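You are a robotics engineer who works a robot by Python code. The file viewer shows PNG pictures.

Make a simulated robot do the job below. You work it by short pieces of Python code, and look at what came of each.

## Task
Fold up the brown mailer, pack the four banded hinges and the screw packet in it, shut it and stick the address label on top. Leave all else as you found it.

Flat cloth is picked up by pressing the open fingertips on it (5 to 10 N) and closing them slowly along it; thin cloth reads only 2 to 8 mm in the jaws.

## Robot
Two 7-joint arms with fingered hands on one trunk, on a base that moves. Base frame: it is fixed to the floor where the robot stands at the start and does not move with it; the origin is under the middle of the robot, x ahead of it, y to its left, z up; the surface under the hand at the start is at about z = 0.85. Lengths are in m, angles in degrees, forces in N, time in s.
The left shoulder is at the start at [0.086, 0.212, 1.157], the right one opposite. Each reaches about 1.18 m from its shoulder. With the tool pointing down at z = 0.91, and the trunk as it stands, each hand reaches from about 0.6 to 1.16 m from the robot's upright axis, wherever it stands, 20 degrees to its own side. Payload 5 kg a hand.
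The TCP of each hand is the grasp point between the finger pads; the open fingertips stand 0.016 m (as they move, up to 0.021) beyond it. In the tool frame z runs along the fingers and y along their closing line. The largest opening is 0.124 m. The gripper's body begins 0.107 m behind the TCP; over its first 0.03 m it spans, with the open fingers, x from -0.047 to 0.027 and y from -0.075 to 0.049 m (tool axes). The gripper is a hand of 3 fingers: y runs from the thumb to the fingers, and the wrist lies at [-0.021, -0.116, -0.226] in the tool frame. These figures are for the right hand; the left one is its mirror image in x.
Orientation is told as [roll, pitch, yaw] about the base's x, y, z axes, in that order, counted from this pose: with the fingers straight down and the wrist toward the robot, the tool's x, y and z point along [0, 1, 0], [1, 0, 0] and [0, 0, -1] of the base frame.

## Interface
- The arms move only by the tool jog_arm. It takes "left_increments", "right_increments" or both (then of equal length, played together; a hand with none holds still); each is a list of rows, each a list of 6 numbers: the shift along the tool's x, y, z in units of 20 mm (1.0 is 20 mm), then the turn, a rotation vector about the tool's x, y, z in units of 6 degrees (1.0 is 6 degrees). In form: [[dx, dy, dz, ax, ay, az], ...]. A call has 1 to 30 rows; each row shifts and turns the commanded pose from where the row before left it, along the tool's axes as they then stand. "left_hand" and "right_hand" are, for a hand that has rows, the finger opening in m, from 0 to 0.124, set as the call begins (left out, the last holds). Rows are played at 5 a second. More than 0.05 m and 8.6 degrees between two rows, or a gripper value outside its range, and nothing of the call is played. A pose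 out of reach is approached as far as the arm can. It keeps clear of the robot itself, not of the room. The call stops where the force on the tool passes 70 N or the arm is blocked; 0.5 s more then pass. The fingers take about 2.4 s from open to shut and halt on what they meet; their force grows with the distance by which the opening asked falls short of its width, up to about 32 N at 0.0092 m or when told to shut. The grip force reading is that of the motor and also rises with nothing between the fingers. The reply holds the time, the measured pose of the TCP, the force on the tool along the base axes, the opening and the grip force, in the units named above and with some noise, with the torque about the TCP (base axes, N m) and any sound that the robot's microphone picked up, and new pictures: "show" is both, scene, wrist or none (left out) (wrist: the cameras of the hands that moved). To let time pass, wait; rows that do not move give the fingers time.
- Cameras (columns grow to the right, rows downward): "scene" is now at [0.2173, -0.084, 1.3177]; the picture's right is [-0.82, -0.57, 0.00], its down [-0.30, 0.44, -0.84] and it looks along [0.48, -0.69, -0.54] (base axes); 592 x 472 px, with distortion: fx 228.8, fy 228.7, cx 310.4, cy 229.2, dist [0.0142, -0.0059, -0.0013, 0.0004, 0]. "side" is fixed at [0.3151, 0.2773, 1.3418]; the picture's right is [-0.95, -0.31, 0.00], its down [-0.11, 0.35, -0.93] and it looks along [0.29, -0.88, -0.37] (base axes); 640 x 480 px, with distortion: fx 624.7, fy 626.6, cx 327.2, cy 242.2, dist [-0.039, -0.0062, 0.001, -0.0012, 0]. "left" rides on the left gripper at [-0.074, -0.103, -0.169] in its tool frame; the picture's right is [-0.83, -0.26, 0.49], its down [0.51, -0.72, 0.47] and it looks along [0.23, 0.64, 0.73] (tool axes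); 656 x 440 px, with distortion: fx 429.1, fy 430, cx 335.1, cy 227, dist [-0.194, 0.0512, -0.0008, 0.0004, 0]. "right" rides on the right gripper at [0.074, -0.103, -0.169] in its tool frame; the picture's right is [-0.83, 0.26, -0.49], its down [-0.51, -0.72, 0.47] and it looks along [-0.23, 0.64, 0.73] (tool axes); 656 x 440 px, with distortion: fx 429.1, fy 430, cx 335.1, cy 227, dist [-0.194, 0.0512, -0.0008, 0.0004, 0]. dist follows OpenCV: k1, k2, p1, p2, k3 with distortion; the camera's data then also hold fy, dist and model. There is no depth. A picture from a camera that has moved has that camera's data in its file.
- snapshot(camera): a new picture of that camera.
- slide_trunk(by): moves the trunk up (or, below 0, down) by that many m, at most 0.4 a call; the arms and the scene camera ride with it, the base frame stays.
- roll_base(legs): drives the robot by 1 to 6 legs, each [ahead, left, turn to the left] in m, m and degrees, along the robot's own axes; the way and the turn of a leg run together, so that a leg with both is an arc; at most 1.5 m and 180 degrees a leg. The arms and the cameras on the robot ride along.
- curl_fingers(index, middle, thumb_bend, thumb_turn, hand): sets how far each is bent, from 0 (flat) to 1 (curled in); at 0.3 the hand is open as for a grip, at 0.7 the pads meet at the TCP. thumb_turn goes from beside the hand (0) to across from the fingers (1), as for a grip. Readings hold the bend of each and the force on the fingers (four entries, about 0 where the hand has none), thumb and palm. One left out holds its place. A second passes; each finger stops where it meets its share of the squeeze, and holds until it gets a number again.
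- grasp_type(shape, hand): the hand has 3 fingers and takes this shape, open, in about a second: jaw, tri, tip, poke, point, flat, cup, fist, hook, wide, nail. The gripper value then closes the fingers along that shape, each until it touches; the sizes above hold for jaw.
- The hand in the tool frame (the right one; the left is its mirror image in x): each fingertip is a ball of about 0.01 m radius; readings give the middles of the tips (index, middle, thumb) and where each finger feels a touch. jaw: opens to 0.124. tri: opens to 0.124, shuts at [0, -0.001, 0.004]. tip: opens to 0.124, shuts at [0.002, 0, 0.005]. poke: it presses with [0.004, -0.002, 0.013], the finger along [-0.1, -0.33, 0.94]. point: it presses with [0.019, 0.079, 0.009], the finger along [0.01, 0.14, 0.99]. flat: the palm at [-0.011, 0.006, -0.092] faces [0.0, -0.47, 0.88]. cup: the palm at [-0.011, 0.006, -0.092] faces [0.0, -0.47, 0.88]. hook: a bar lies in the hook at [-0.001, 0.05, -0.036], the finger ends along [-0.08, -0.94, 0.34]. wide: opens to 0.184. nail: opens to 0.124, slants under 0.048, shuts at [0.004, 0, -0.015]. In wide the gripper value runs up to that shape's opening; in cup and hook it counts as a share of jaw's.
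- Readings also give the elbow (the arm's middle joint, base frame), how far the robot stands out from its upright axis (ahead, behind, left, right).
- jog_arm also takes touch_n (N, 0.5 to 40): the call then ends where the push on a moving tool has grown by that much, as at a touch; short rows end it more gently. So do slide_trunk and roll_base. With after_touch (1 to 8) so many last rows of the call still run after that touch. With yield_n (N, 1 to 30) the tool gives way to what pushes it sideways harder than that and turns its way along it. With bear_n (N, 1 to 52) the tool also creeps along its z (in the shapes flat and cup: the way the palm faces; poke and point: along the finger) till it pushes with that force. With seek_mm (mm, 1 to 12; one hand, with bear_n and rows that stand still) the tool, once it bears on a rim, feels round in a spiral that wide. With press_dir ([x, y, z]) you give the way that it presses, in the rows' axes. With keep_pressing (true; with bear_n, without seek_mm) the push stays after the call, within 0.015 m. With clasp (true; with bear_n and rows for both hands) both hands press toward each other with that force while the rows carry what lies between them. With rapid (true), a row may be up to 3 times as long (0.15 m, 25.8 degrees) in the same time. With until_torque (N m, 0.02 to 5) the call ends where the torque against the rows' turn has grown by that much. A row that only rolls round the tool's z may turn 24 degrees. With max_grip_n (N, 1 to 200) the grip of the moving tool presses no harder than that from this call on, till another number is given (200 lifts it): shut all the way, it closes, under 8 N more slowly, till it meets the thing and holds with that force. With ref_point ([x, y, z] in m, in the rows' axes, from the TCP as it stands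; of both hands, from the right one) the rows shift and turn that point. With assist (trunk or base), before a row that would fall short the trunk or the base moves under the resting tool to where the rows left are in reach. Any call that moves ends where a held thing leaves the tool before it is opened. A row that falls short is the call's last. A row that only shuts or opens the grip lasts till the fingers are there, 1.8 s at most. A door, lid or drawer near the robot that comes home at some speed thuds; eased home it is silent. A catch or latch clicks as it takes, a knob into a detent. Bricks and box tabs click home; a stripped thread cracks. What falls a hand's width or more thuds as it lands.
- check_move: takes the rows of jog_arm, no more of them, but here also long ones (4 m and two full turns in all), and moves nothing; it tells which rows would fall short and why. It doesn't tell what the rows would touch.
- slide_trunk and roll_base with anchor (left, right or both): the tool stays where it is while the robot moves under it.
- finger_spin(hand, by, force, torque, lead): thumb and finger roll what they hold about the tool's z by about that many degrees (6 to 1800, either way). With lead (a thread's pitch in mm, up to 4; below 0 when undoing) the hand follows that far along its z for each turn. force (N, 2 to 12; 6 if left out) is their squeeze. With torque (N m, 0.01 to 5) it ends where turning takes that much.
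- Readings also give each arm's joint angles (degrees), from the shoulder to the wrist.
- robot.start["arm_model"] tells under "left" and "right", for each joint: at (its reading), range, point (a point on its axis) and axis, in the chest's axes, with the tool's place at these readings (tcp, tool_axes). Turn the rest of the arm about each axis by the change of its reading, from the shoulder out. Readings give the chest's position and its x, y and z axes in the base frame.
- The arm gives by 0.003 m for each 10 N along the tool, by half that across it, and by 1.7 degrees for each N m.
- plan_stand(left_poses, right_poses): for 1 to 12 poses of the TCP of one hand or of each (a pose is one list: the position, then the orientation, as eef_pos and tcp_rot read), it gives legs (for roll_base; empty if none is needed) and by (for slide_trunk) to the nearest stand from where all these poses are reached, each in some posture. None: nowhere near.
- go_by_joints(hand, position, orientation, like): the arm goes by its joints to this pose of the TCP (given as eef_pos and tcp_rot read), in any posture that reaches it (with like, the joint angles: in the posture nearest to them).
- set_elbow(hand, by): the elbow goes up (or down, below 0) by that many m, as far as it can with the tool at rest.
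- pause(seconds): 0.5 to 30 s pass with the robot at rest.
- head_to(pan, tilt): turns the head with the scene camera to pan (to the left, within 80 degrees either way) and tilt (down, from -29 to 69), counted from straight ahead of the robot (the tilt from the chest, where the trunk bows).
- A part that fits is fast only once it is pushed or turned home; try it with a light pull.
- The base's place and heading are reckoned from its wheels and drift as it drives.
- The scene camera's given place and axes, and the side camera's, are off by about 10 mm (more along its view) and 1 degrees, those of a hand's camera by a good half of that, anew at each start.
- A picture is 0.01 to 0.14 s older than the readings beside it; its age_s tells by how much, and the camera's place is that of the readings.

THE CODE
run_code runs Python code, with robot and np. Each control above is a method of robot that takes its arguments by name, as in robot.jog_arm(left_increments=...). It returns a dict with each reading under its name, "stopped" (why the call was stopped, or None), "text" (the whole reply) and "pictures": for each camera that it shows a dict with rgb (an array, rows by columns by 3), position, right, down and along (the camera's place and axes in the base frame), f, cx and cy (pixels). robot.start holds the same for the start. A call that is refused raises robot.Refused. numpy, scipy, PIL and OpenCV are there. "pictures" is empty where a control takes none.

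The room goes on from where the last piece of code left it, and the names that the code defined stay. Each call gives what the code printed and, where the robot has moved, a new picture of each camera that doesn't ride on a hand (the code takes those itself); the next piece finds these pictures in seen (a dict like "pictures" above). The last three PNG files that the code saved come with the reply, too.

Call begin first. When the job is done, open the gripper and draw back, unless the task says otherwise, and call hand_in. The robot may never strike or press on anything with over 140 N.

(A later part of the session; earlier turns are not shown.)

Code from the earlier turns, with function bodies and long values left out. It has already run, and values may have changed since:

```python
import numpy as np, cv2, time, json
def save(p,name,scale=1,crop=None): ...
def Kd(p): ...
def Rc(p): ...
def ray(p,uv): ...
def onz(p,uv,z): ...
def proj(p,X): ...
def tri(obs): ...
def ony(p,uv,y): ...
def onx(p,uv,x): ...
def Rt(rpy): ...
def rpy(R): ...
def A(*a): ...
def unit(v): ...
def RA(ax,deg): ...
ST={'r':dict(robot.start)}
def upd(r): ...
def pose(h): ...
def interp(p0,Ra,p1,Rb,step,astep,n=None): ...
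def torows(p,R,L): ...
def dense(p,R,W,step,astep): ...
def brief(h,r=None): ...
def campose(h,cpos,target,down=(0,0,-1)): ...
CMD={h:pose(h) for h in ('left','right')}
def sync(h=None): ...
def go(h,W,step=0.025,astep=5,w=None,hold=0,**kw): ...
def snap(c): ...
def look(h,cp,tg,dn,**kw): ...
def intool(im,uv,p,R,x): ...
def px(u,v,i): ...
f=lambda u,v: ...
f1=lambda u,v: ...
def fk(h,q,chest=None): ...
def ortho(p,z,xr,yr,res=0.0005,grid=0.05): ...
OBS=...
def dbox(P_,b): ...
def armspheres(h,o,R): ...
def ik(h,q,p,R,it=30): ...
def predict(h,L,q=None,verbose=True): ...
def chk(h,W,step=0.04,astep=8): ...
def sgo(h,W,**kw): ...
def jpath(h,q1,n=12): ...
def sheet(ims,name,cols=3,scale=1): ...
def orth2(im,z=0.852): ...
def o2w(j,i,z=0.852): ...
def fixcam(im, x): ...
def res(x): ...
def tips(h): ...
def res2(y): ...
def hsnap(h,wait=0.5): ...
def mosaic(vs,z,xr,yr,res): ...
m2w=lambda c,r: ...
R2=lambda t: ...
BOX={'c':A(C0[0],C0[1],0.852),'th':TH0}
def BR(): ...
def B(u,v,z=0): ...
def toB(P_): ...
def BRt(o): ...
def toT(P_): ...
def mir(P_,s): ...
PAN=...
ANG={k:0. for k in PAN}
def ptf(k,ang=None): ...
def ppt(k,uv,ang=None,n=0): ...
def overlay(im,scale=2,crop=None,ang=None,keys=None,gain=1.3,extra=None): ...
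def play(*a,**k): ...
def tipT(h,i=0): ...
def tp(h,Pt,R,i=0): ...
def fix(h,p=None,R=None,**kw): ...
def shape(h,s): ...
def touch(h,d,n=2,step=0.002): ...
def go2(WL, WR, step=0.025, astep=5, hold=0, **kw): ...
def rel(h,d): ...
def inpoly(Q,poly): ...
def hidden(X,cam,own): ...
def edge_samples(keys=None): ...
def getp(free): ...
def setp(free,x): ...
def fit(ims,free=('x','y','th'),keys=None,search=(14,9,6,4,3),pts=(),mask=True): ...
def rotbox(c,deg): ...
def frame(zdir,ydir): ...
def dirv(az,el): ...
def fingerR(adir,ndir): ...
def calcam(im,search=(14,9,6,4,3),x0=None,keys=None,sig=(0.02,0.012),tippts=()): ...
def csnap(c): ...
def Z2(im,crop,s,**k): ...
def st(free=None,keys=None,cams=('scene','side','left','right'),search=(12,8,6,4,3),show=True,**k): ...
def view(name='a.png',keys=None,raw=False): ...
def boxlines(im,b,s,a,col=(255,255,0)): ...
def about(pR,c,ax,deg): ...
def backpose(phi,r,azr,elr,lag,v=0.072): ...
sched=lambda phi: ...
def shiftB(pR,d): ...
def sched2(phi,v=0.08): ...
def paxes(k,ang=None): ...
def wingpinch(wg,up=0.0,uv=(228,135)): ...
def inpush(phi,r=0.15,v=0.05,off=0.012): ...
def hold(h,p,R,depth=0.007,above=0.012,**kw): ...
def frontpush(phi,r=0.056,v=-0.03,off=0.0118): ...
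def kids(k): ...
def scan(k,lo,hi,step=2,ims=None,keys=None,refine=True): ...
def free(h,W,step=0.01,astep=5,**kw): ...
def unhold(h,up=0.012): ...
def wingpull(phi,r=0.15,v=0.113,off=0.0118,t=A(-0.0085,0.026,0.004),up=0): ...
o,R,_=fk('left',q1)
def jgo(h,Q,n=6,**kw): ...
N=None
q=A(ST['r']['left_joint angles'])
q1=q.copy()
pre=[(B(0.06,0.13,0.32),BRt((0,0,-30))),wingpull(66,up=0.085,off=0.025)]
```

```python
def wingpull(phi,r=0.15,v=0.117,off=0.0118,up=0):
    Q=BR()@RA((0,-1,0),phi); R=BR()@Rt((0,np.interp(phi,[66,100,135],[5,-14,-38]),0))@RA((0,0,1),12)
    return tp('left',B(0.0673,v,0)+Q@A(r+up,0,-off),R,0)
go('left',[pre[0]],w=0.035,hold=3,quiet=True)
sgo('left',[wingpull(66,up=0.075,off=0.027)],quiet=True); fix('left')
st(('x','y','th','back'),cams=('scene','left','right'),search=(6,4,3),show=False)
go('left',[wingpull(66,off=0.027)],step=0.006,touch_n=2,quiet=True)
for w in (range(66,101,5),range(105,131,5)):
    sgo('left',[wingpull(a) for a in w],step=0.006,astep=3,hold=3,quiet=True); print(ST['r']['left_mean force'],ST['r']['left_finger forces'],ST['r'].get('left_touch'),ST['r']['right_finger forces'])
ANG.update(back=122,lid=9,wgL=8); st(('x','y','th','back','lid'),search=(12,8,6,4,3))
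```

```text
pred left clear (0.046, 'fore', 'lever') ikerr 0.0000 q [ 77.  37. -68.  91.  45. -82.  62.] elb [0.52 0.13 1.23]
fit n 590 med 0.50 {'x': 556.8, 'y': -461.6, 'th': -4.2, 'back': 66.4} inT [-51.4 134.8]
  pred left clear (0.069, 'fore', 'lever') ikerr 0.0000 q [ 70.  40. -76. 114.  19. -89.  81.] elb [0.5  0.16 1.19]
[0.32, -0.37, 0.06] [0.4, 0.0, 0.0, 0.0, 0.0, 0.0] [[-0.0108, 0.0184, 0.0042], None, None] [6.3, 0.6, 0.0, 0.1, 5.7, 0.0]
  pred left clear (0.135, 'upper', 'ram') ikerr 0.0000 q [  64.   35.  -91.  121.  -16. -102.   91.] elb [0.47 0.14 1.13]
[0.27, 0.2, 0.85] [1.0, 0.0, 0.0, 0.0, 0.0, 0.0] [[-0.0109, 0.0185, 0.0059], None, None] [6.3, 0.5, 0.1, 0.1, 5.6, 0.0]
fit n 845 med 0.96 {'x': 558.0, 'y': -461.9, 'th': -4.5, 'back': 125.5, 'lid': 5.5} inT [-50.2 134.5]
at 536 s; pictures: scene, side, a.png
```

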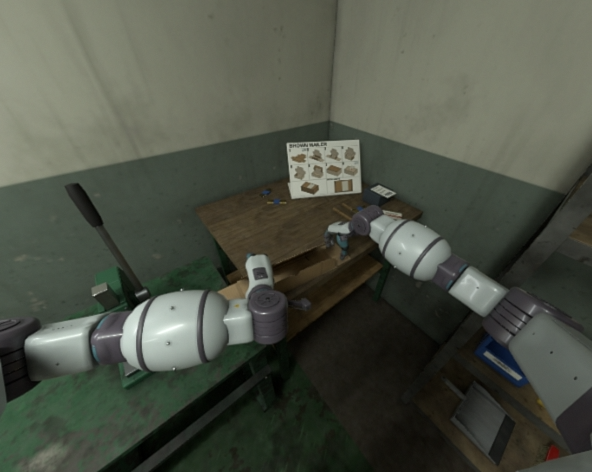

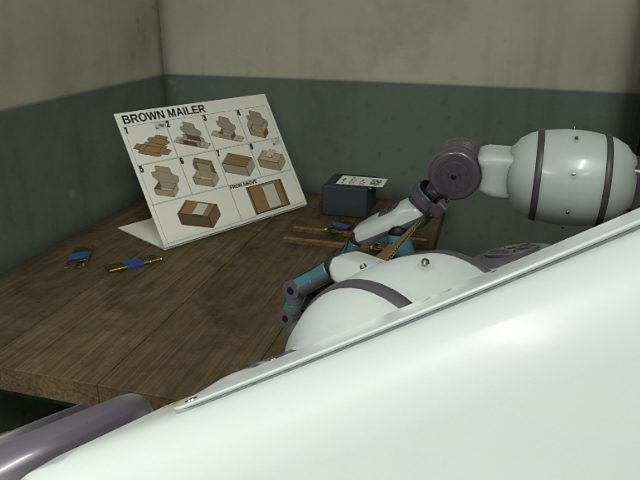

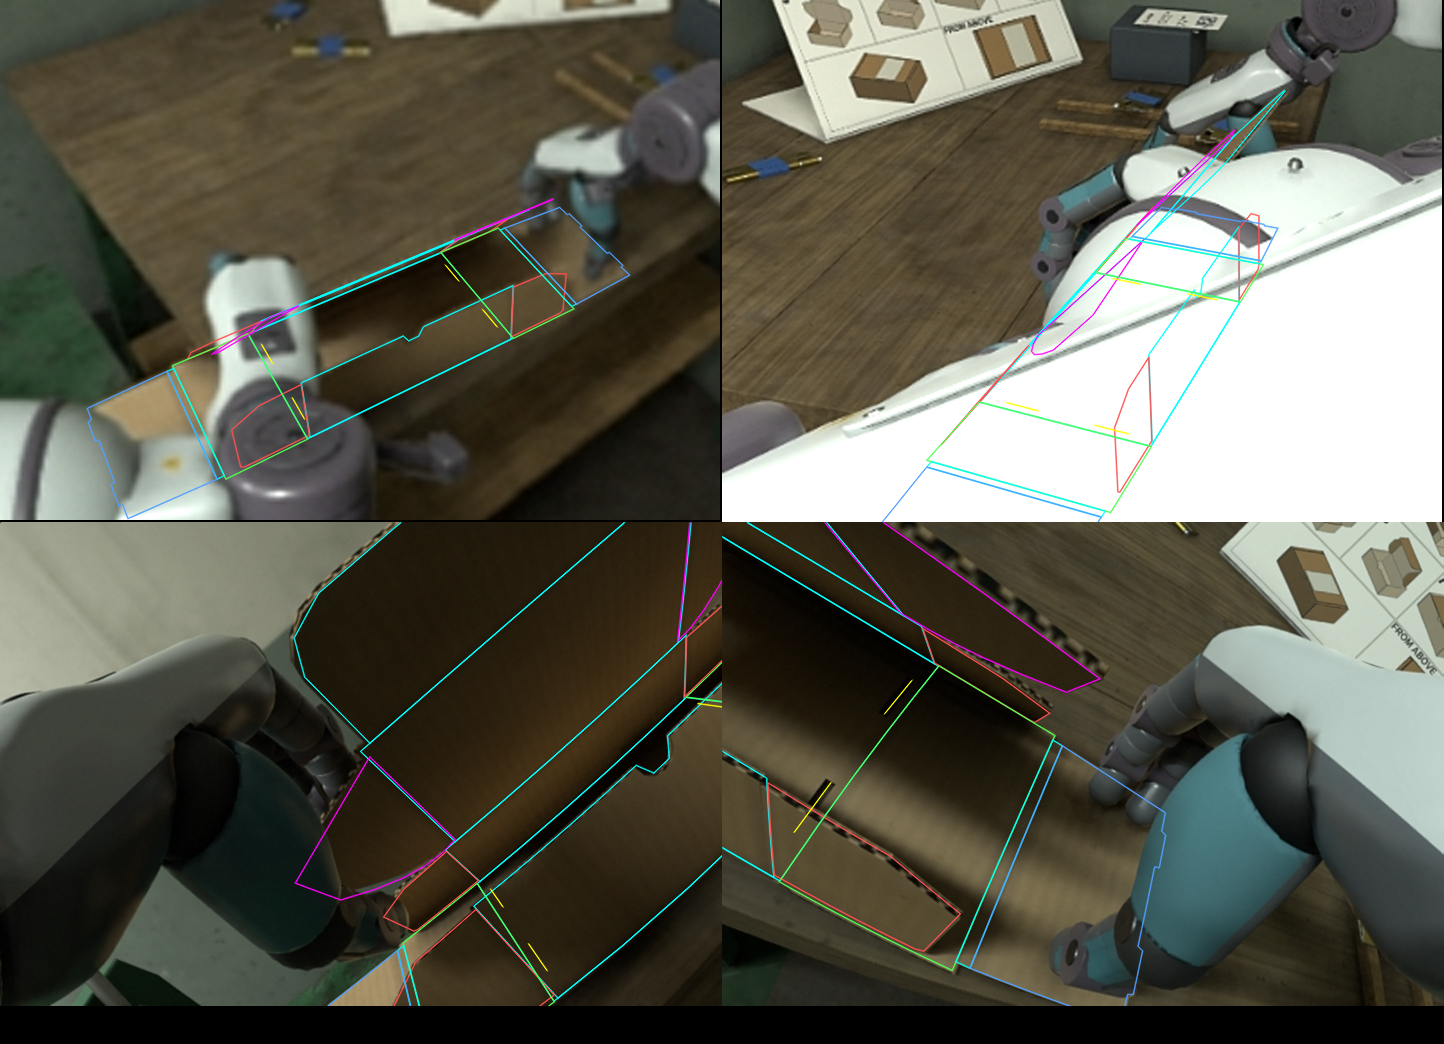

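```python
go('left',[wingpull(a) for a in (120,110,100,92)],step=0.008,astep=4,quiet=True)
go('left',[CMD['left']],w=0.08,hold=4,quiet=True); print(ST['r']['left_finger forces'])
go('left',[rel('left',BR()@A(0,0.01,0.07))],quiet=True)
ANG.update(back=91,lid=0,wgL=0); st(('back','lid','wgL'),search=(8,6,4,3),cams=('scene','left','right'))
```

```text
[0.0, 0.0, 0.1, 0.0, 0.0, 0.0]
fit n 637 med 0.50 {'back': 87.7, 'lid': 4.6, 'wgL': 9.4} inT [-50.2 134.5]
at 543 s; pictures: scene, side, a.png
```

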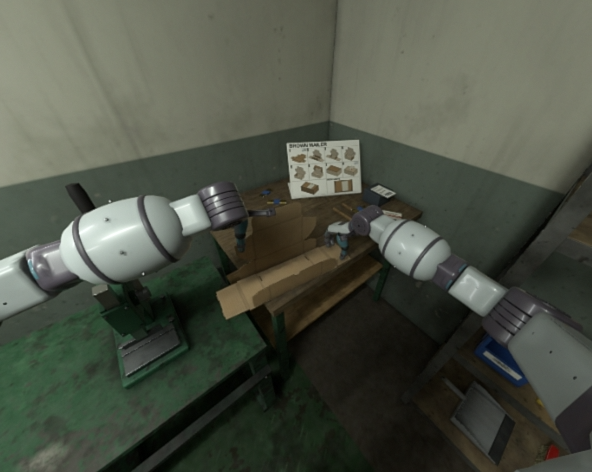

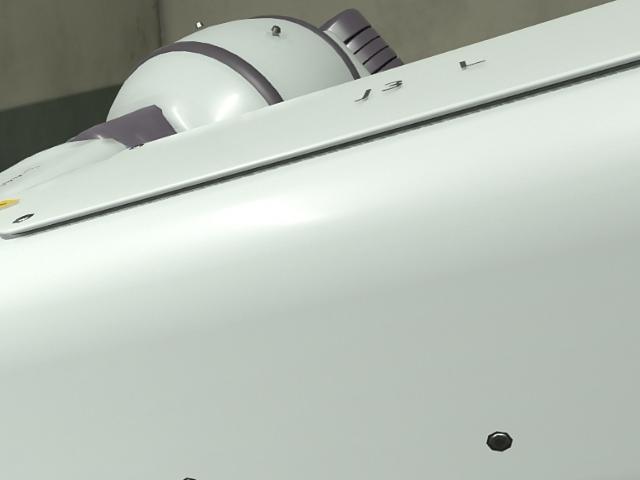

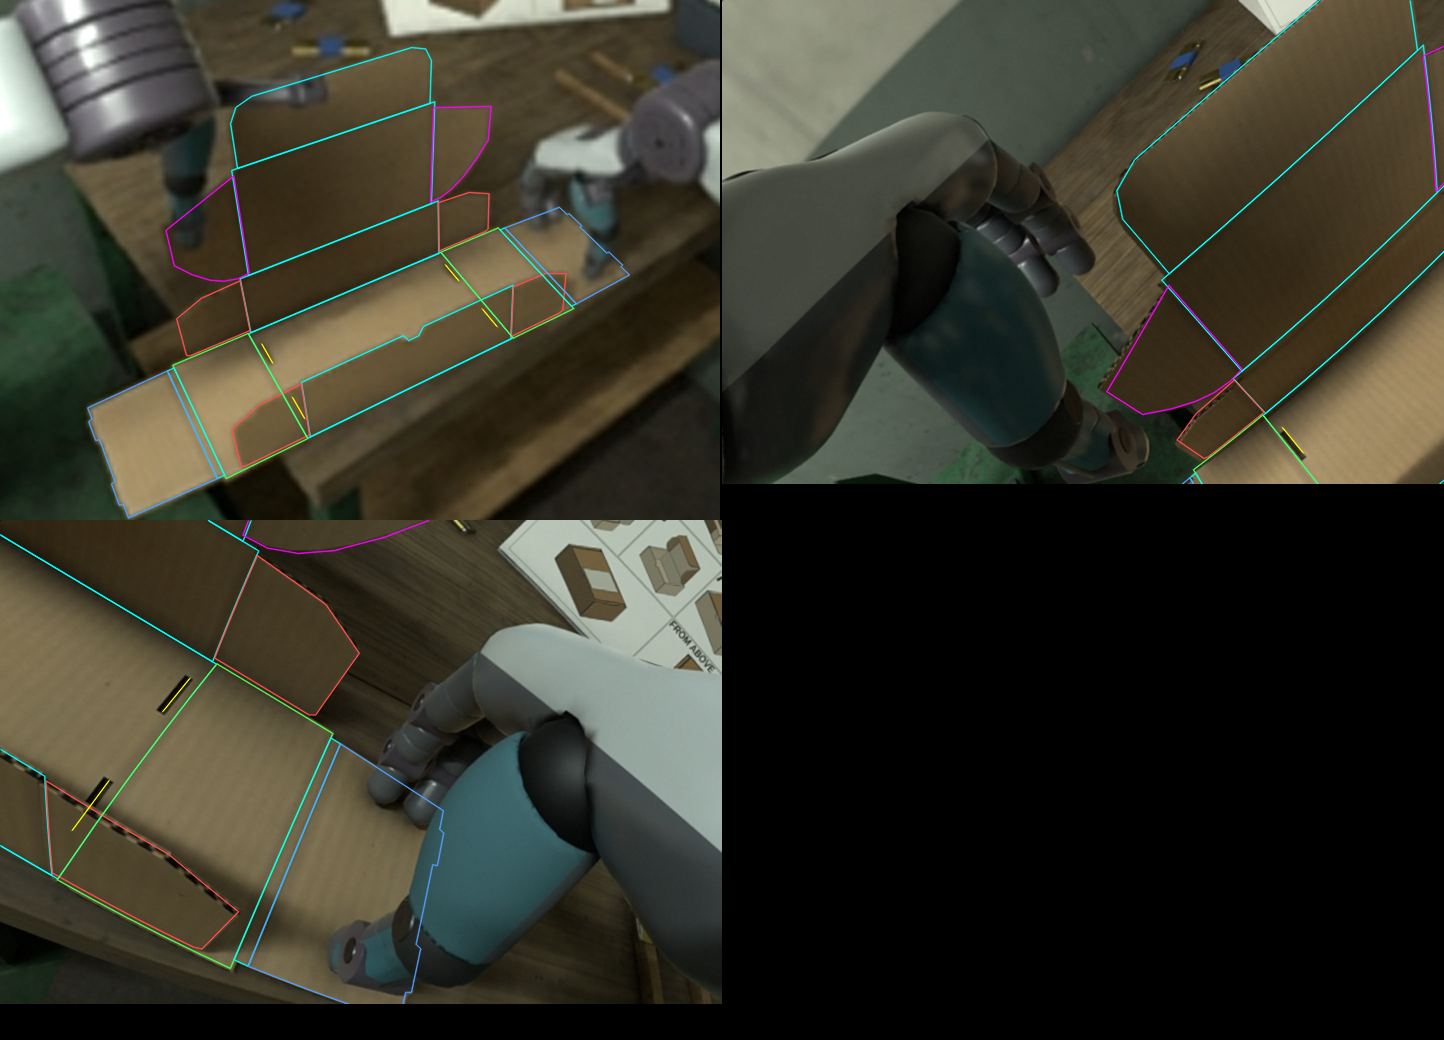

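```python
ANG.update(back=88,lid=4)
sgo('left',[wingpinch(7,0.05)],w=0.045,quiet=True); fix('left')
go('left',[wingpinch(7)],step=0.006,touch_n=2,quiet=True)
go('left',[CMD['left']],w=0.0,hold=7,max_grip_n=20,quiet=True)
sgo('left',[wingpinch(a) for a in (0,-10,-20,-28)],step=0.004,astep=4,hold=2)
go('left',[wingpinch(-12)],step=0.004,astep=4,quiet=True)
go('left',[CMD['left']],w=0.05,hold=5,quiet=True)
go('left',[wingpinch(-12,0.06)],step=0.01,quiet=True)
ANG['wgL']=-10; st(('x','y','th','back','lid','wgL'),cams=('scene','left','right'),search=(8,6,4,3))
```

```text
pred left clear (0.108, 'fore', 'lever') ikerr 0.0000 q [  74.   35.  -69.  107.   32. -104.   89.] elb [0.51 0.12 1.21]
  pred left clear (0.071, 'fore', 'lever') ikerr 0.0000 q [ 73.  43. -72. 105.  39. -73.  58.] elb [0.5  0.18 1.22]
left pos [0.6555, -0.339, 1.0186] rot [0.8, -2.0, -32.3] F [-0.7, 0.1, -0.3] w 0.0005 ff [12.5, 5.4, 0.0, 0.0, 18.0, 0.1] elb [0.5044, 0.1817, 1.2145] q [72.9, 42.5, -71.7, 104.7, 38.6, -73.2, 58.2] 
   err mm [ 2.6 -0.5  1.4] deg [-0.2 -0.1  0.2]
fit n 639 med 0.50 {'x': 556.0, 'y': -461.7, 'th': -4.0, 'back': 84.0, 'lid': 4.5, 'wgL': -0.5} inT [-52.2 134.8]
at 559 s; pictures: scene, side, a.png
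```

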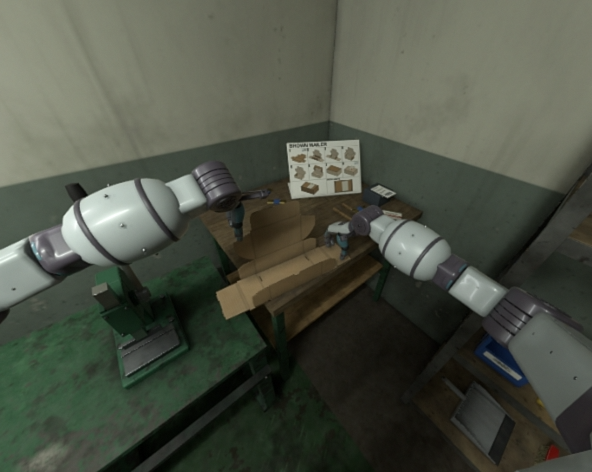

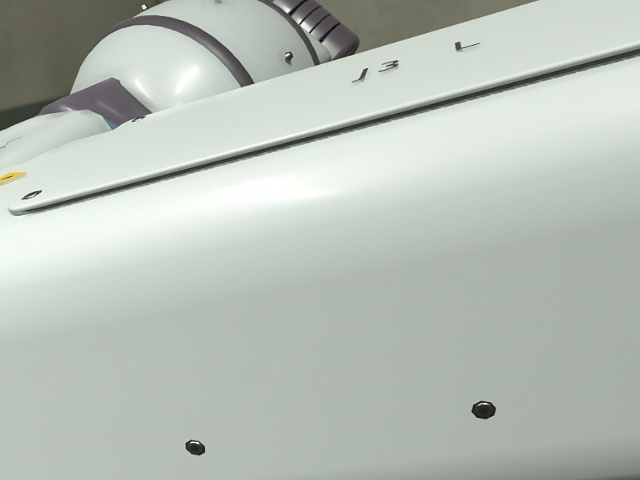

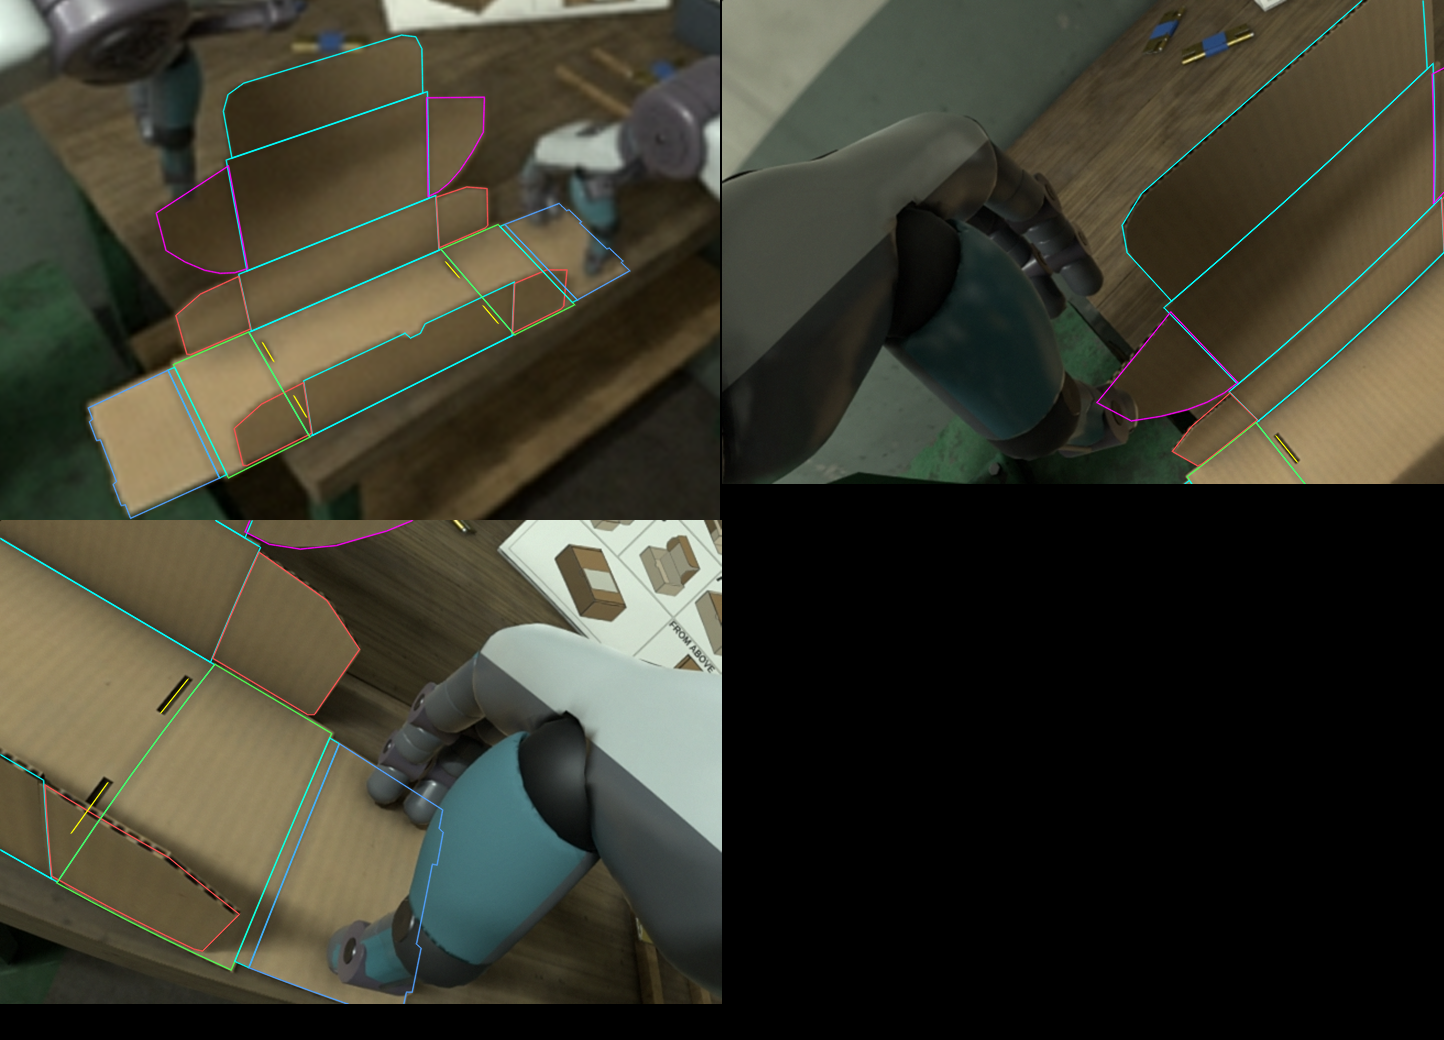

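```python
del OBS['lever']
OBS['lev1']=((0.68,-0.035,0.84),(0.78,0.02,1.0)); OBS['lev2']=((0.71,-0.03,1.0),(0.82,0.015,1.13)); OBS['lev3']=((0.74,-0.03,1.13),(0.86,0.015,1.27))
ANG.update(back=85,lid=4,wgL=0)
def onefinger(h):
    upd(robot.grasp_type(shape='point',hand=h)); upd(robot.curl_fingers(hand=h,index=0.0)); upd(robot.pause(seconds=0.6)); print(h,ST['r'][h+'_fingertips'])
def FR(az,el,roll=0):
    a=dirv(az+BOX['th'],el); return RA(a,roll)@fingerR(a,(0,0,-1))
def earpose(h,k,a,az,el,off=0.0118,r=47,z=38,up=0):
    s=1 if k[-1]=='L' else -1; su=-1 if k[1]=='f' else 1
    return tp(h,ppt(k,(su*(67.3+z),s*(105.3+r)),dict(ANG,**{k:a}),-off)[0]+A(0,0,up),FR(az,el),0)
sgo('left',[(B(-0.04,0.17,0.24),BRt((0,0,-50)))],quiet=True)
onefinger('left')
sgo('left',[earpose('left','efL',0,-85,-55,off=0.03,up=0.11),earpose('left','efL',0,-85,-55,off=0.025)],quiet=True); fix('left'); brief('left')
print(chk('left',[earpose('left','efL',a,-85,-55) for a in range(0,131,10)]))
st(('x','y','th','front'),cams=('scene','left','right','side'),search=(6,4,3))
```

```text
pred left clear (0.144, 'fore', 'lev3') ikerr 0.0000 q [ 75.  52. -69. 124.  53. -72.  45.] elb [0.49 0.25 1.25]
left [[-0.0162, 0.1183, -0.0301], [0.0138, -0.0089, -0.0693], [-0.024, 0.0378, -0.0317]]
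  pred left clear (0.097, 'fore', 'ram') ikerr 0.0000 q [ 67.  57. -80. 116.  67. -63.  -1.] elb [0.46 0.3  1.22]
left pos [0.4913, -0.1808, 0.8991] rot [0.1, 17.4, -89.0] F [-0.8, 0.0, 0.7] w 0.0673 ff [0.0, 0.0, 0.1, 0.0, 0.0, 0.1] elb [0.4629, 0.2951, 1.2143] q [65.9, 56.6, -78.7, 116.1, 66.8, -63.4, -1.2] 
  pred left clear (0.068, 'fore', 'ram') ikerr 0.0001 q [ 69.  47. -78. 102.  71. -65.  -7.] elb [0.49 0.22 1.2 ]
True
fit n 657 med 0.52 {'x': 556.3, 'y': -461.6, 'th': -4.1, 'front': 93.1} inT [-51.9 134.9]
at 568 s; pictures: scene, side, a.png
```

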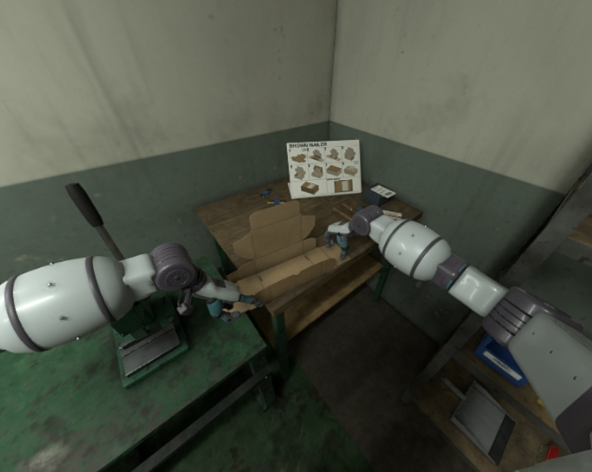

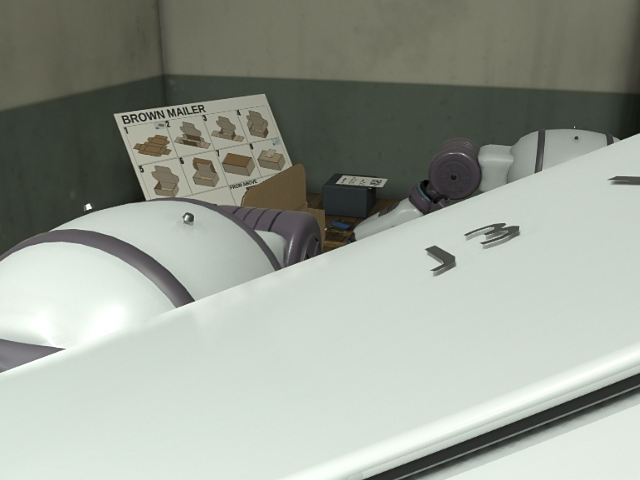

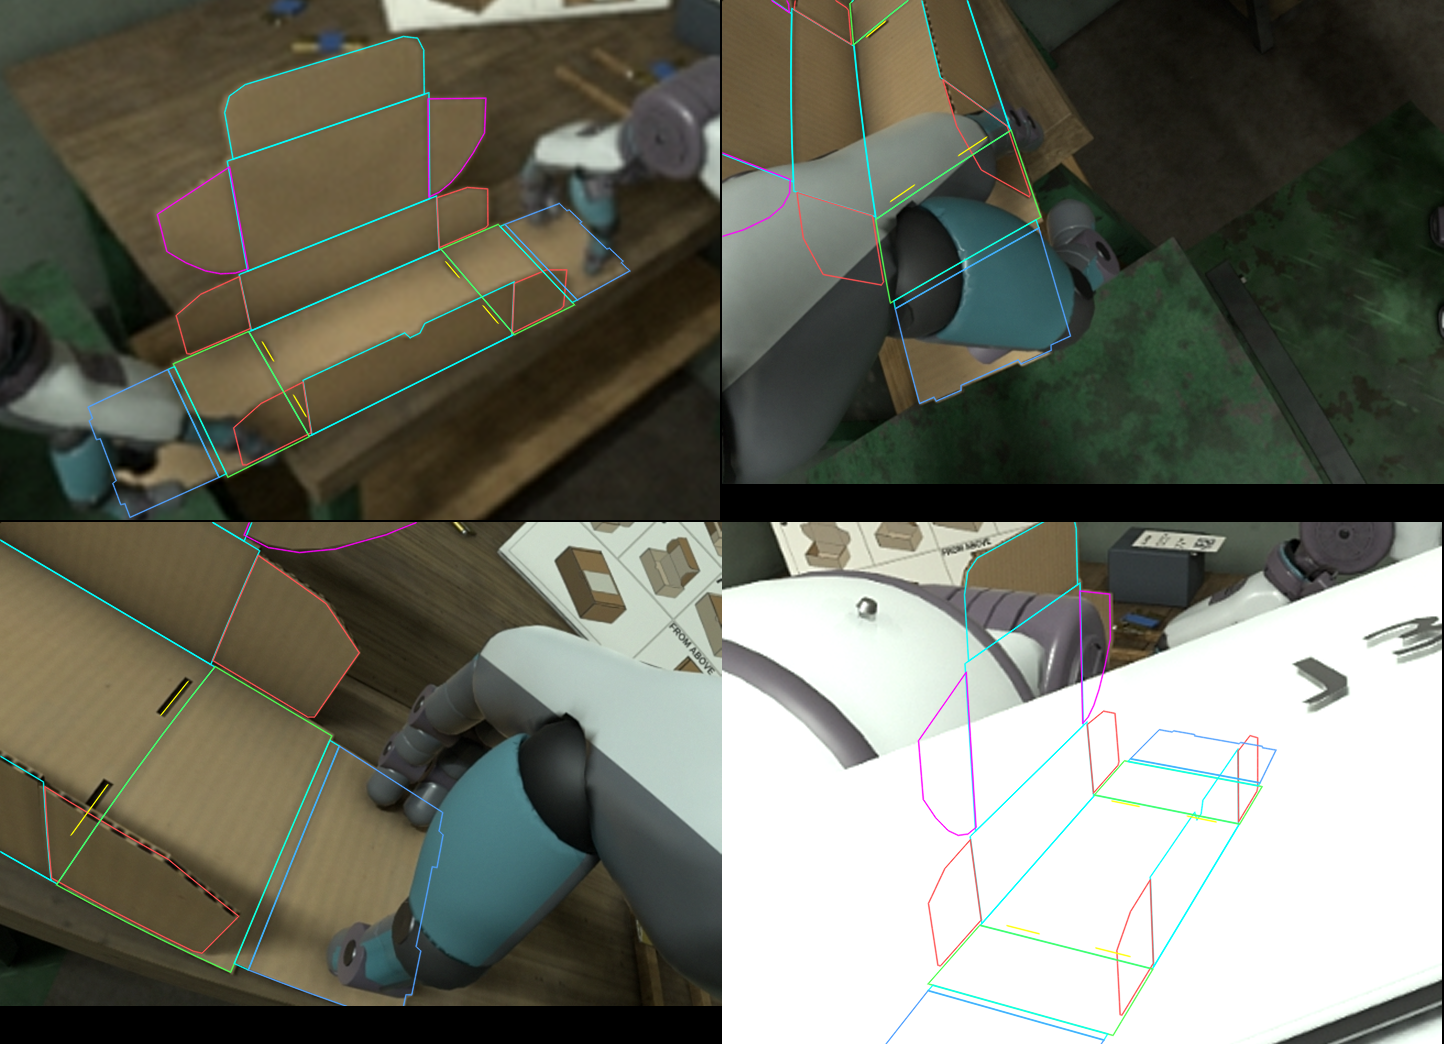

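```python
go('right',[rel('right',(0,0,-0.003))],hold=2)
def rd(h): 
    r=ST['r']; print(h,r.get(h+'_mean force'),r[h+'_finger forces'],r.get(h+'_touch'))
for w in (range(0,41,5),range(45,86,5),range(90,124,3)):
    go('left',[earpose('left','efL',a,-85,-55) for a in w],step=0.005,hold=3,quiet=True); rd('left')
st(cams=('scene','left','right'),show=False); ANG['efL']=120; fit(list(IM.values()),free=('x','y','th','front'),keys=[k for k in PAN if k!='efL'],search=(6,4,3)); scan('efL',90,135); view('b.png')
go('left',[earpose('left','efL',a,-85,-55) for a in (110,95,80,65)],step=0.008,hold=1,quiet=True)
st(cams=('scene','left','right'),show=False); scan('efL',60,115); view()
```

```text
right pos [0.5398, -0.6819, 0.8679] rot [0.3, -0.2, -4.7] F [0.9, 0.0, 19.4] w 0.067 ff [7.8, 1.4, 0.1, 0.0, 9.3, 0.0] elb [-0.0175, -0.6705, 1.1117] q [54.5, 38.7, -51.6, 79.9, 52.3, -53.0, 6.8] 
   err mm [0.1 1.3 9.4] deg [-0.  -0.6  0.2]
left [-2.07, 1.51, 0.05] [2.6, 0.1, 0.1, 0.1, 0.1, 0.0] [[-0.0121, 0.1339, -0.0362], None, None]
left [-2.36, 1.13, 1.05] [0.5, 0.0, 0.1, 0.0, 0.1, 0.0] [[-0.018, 0.1334, -0.0325], None, None]
left [-0.84, -0.14, 0.12] [0.1, 0.0, 0.0, 0.1, 0.0, 0.1] [[-0.018, 0.1334, -0.0325], None, None]
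fit n 400 med 1.76 {'x': 554.9, 'y': -462.9, 'th': -4.1, 'front': 91.8} inT [-53.4 133.6]
scan efL [(122, np.float64(0.05)), (124, np.float64(0.05)), (120, np.float64(0.048)), (126, np.float64(0.047))] fit n 38 med 0.93 {'efL': 121.7} inT [-53.4 133.6]
scan efL [(60, np.float64(0.055)), (62, np.float64(0.055)), (64, np.float64(0.053)), (66, np.float64(0.051))] fit n 41 med 1.30 {'efL': 54.7} inT [-53.4 133.6]
at 581 s; pictures: scene, side, b.png, a.png
```

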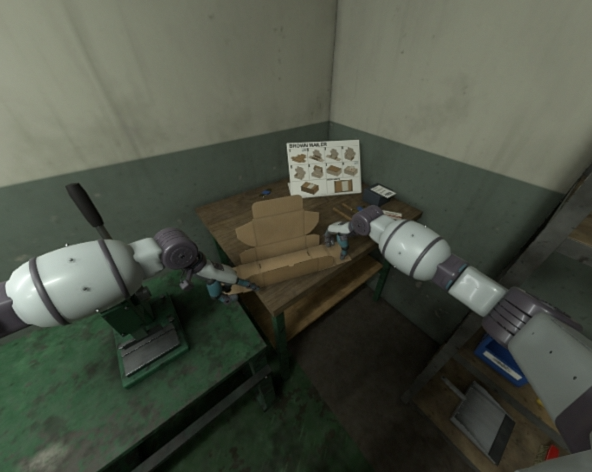

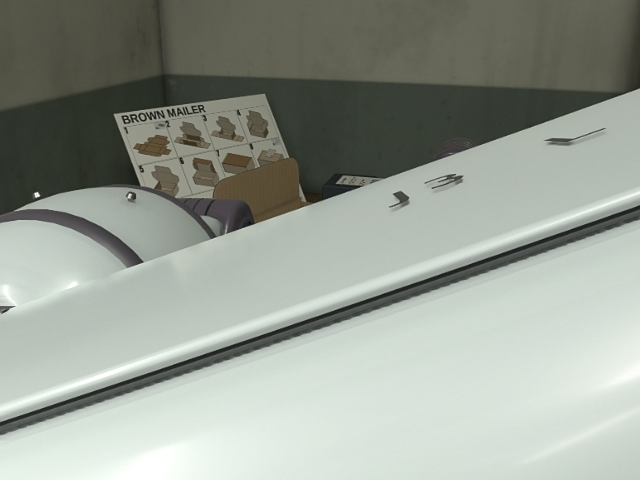

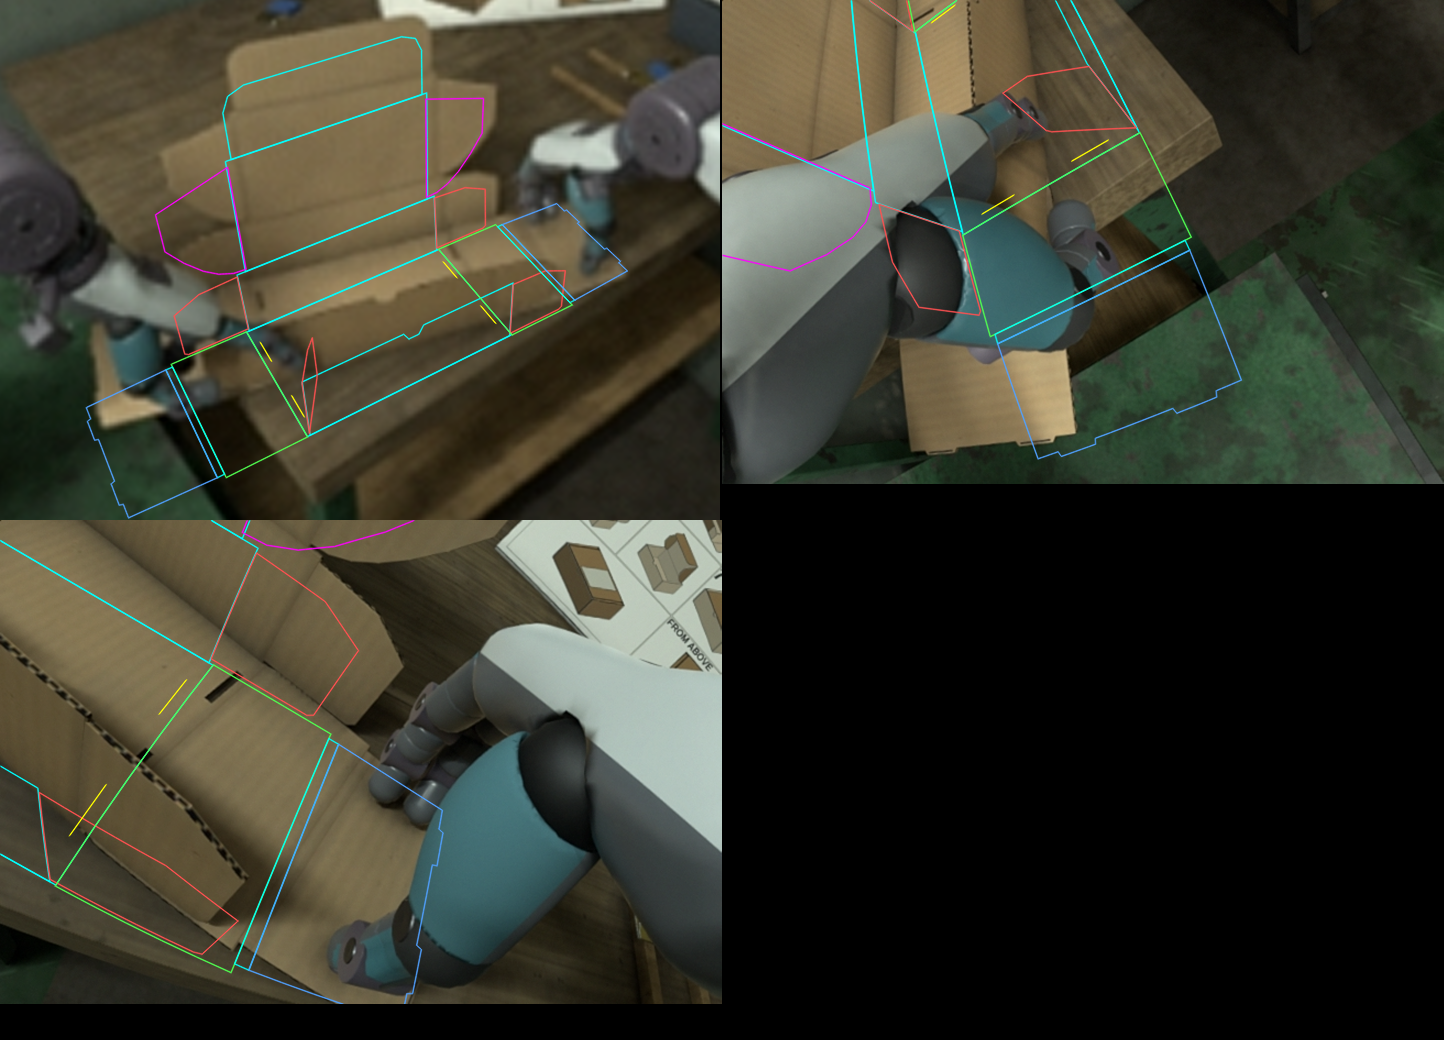

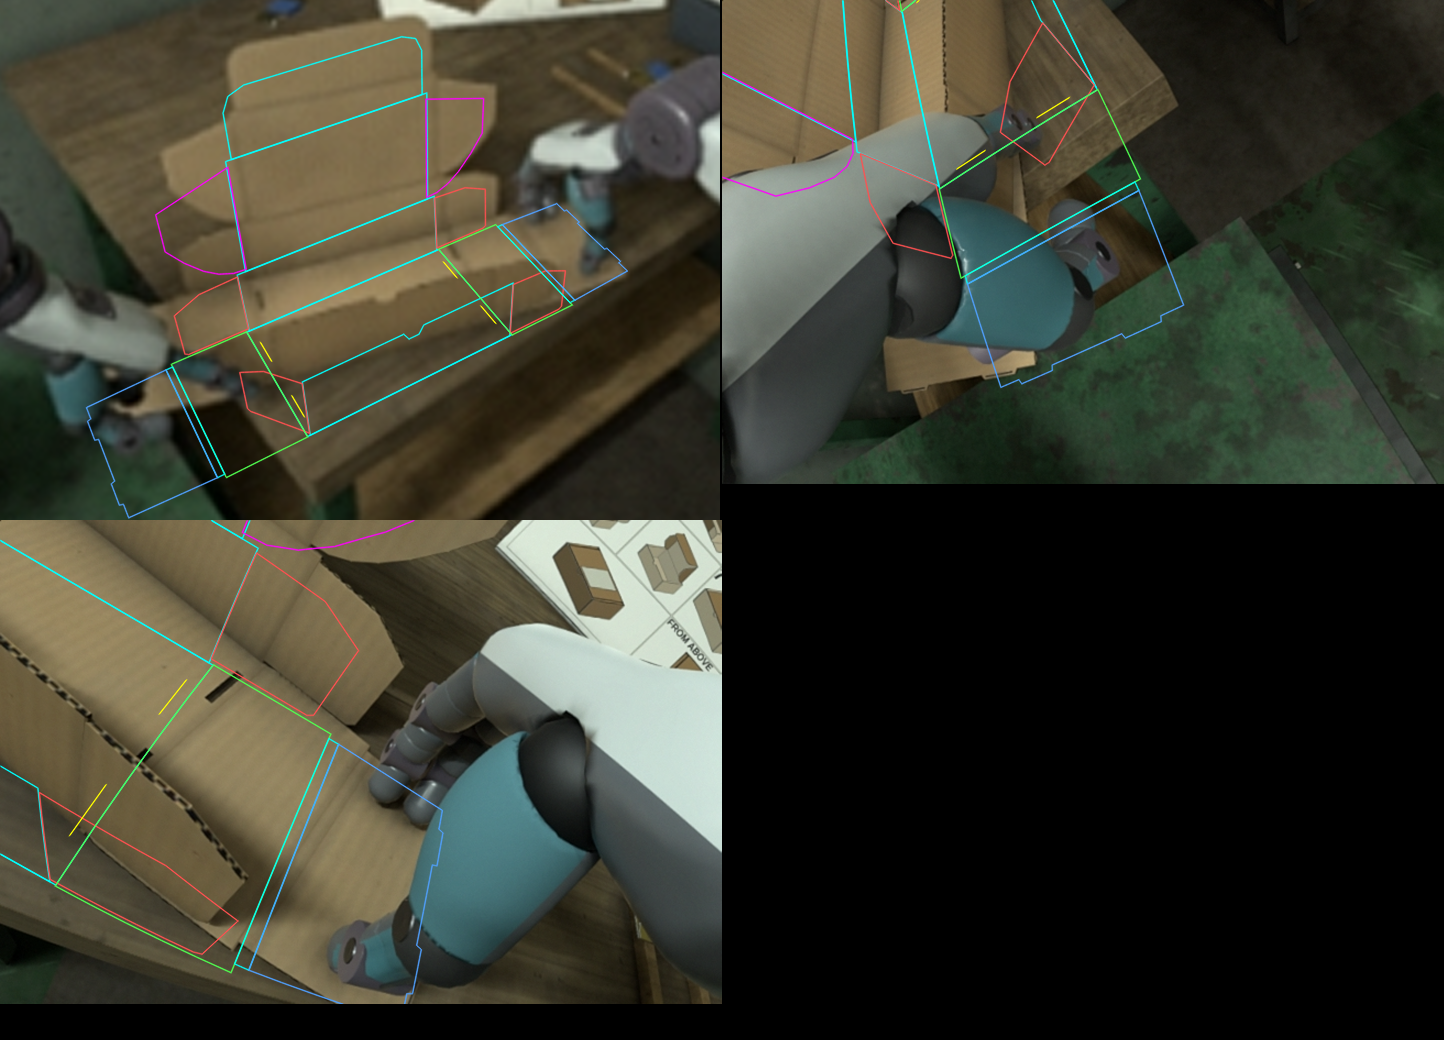

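```python
sgo('left',[rel('left',(-0.03,0.02,0.1))],quiet=True)
rotbox(tips('right').mean(0),-11); ANG['efL']=0
st(cams=('scene','left','right'),show=False); iR=IM['right']; s=1.1
fit([iR],pts=[(iR,'base',(35.3,-101.6),A(224,686-520)/s),(iR,'efR',(-122,-167),A(246,878-520)/s)],search=())
fit(list(IM.values()),free=('x','y','th','front','back','lid'),keys=[k for k in PAN if k!='efL'],search=(10,6,4,3)); scan('efL',-10,100); view()
```

```text
pred left clear (0.09, 'fore', 'lev2') ikerr 0.0000 q [ 74.  58. -75. 116.  76. -70.  -4.] elb [0.47 0.3  1.26]
pts res [ 0.1 -0.4 -0.   0.2]
{'x': 596.9, 'y': -478.3, 'th': -14.8} inT [-12.2 116.2]
fit n 604 med 0.50 {'x': 595.7, 'y': -478.4, 'th': -15.1, 'front': 92.8, 'back': 83.5, 'lid': 4.7} inT [-13.3 116.2]
scan efL [(8, np.float64(0.094)), (12, np.float64(0.094)), (10, np.float64(0.094)), (14, np.float64(0.093))] fit n 24 med 0.17 {'efL': -2.2} inT [-13.3 116.2]
at 582 s; pictures: scene, side, a.png
```

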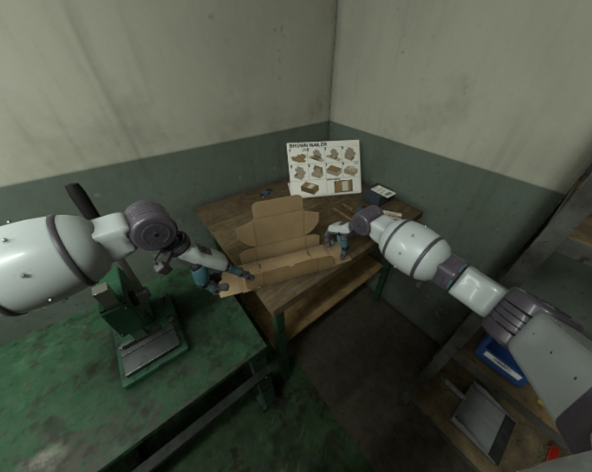

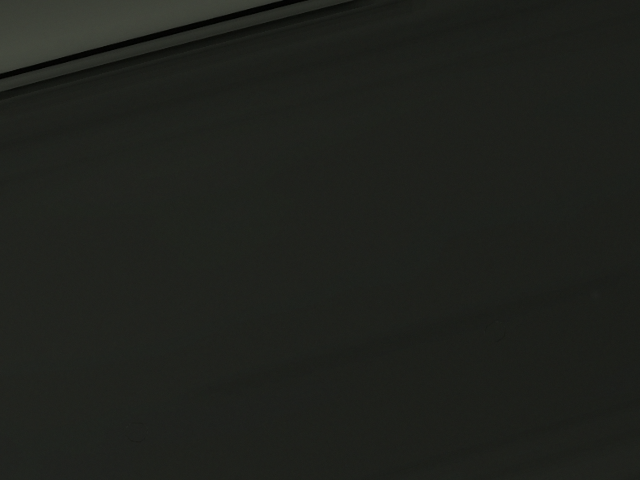

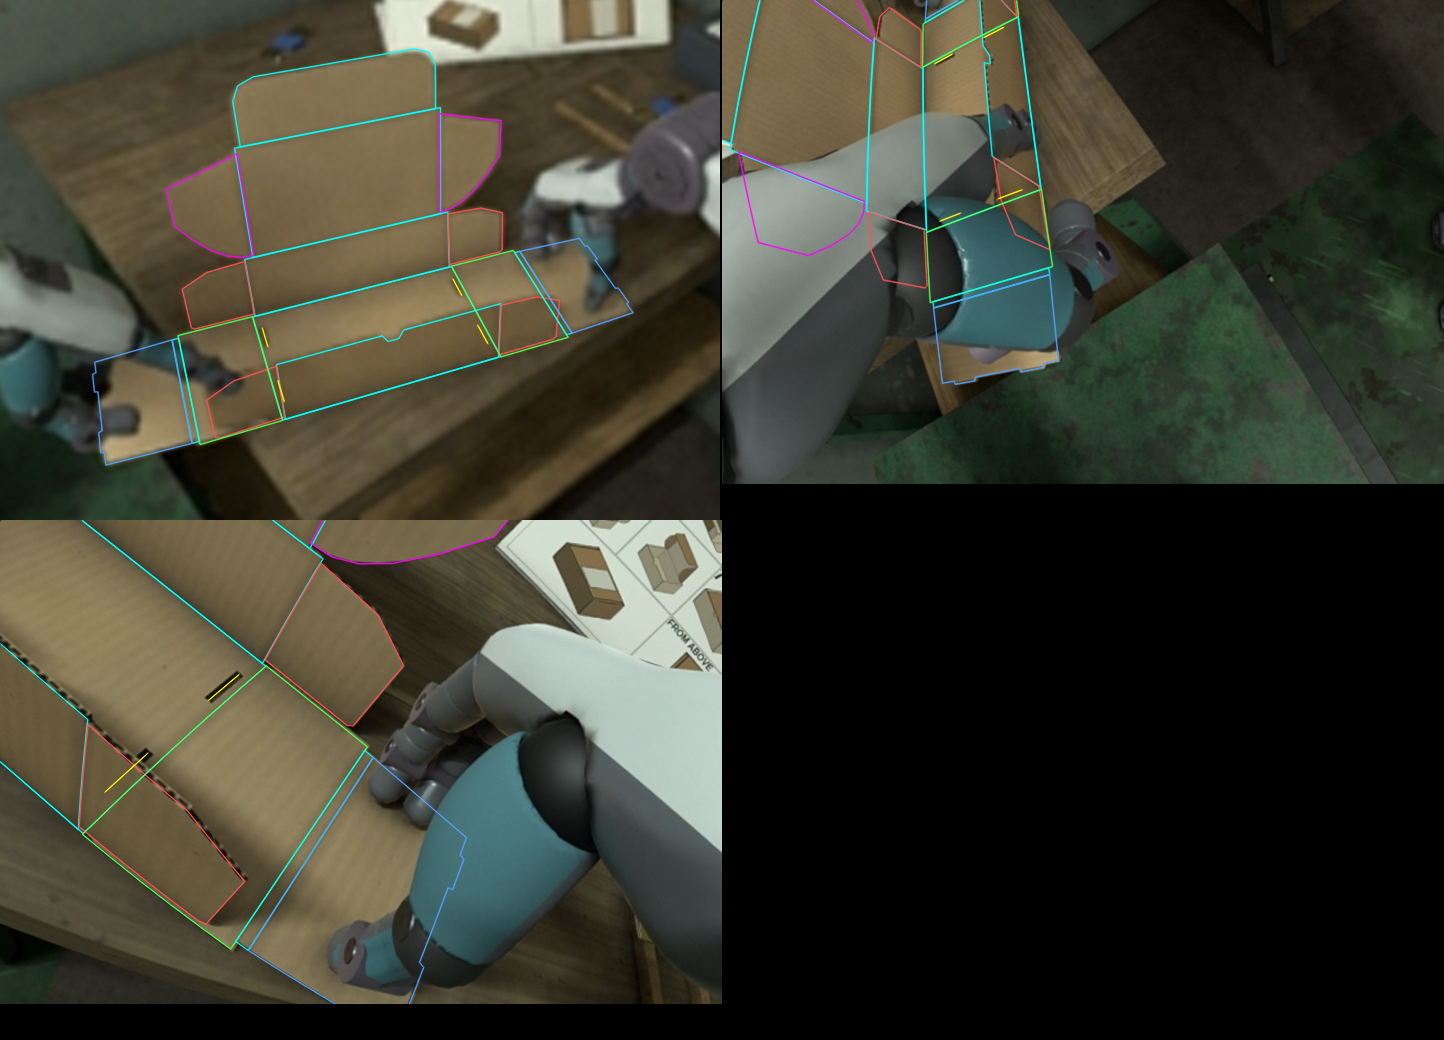

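```python
ANG.update(efL=0,back=84,lid=4,front=93)
unhold('right'); sgo('right',[rel('right',(0,0,0.12))],quiet=True)
st(('x','y','th'),cams=('scene','left','right'),search=(6,4,3),show=False)
def holdR(yaw,tilt=0.3): return BRt((0,0,yaw))@RA((1,0,0),tilt)
Rr=holdR(65)
print((Rr@A(ST['r']['right_fingertips']).T).T)
sgo('right',[(B(-0.01,-0.06,0.15),holdR(55)),(B(0.003,-0.02,0.12),Rr),(B(0.003,-0.02,0.04),Rr)],w=0.09,quiet=True,touch_n=3)
hold('right',B(0.003,-0.02,0.017),Rr,0.009)
st(('x','y','th','front','back'),cams=('scene','left','right'),search=(6,4,3))
```

```text
pred right clear (0.086, 'upper', 'shelf') ikerr 0.0000 q [ 62.  42. -49.  88.  56. -65.  10.] elb [-0.01 -0.7   1.16]
fit n 688 med 0.50 {'x': 595.3, 'y': -477.1, 'th': -15.3} inT [-13.7 117.4]
[[ 0.0235  0.0385 -0.0055]
 [ 0.0411  0.0244 -0.0042]
 [-0.0296 -0.0348 -0.0025]]
  pred right clear (0.088, 'upper', 'shelf') ikerr 0.0000 q [ 62.  26. -57.  72.  81. -66. -48.] elb [ 0.09 -0.62  1.12]
hold right [0.33, -1.2, 18.8] [0.1, 11.3, 0.1, 0.0, 7.5, 0.0] [[19.0, 35.0, 11.0], [40.0, 25.0, 11.0], [-18.0, -68.0, 13.0]]
fit n 629 med 0.54 {'x': 597.5, 'y': -475.7, 'th': -15.6, 'front': 93.0, 'back': 83.0} inT [-11.5 118.7]
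at 603 s; pictures: scene, side, a.png
```

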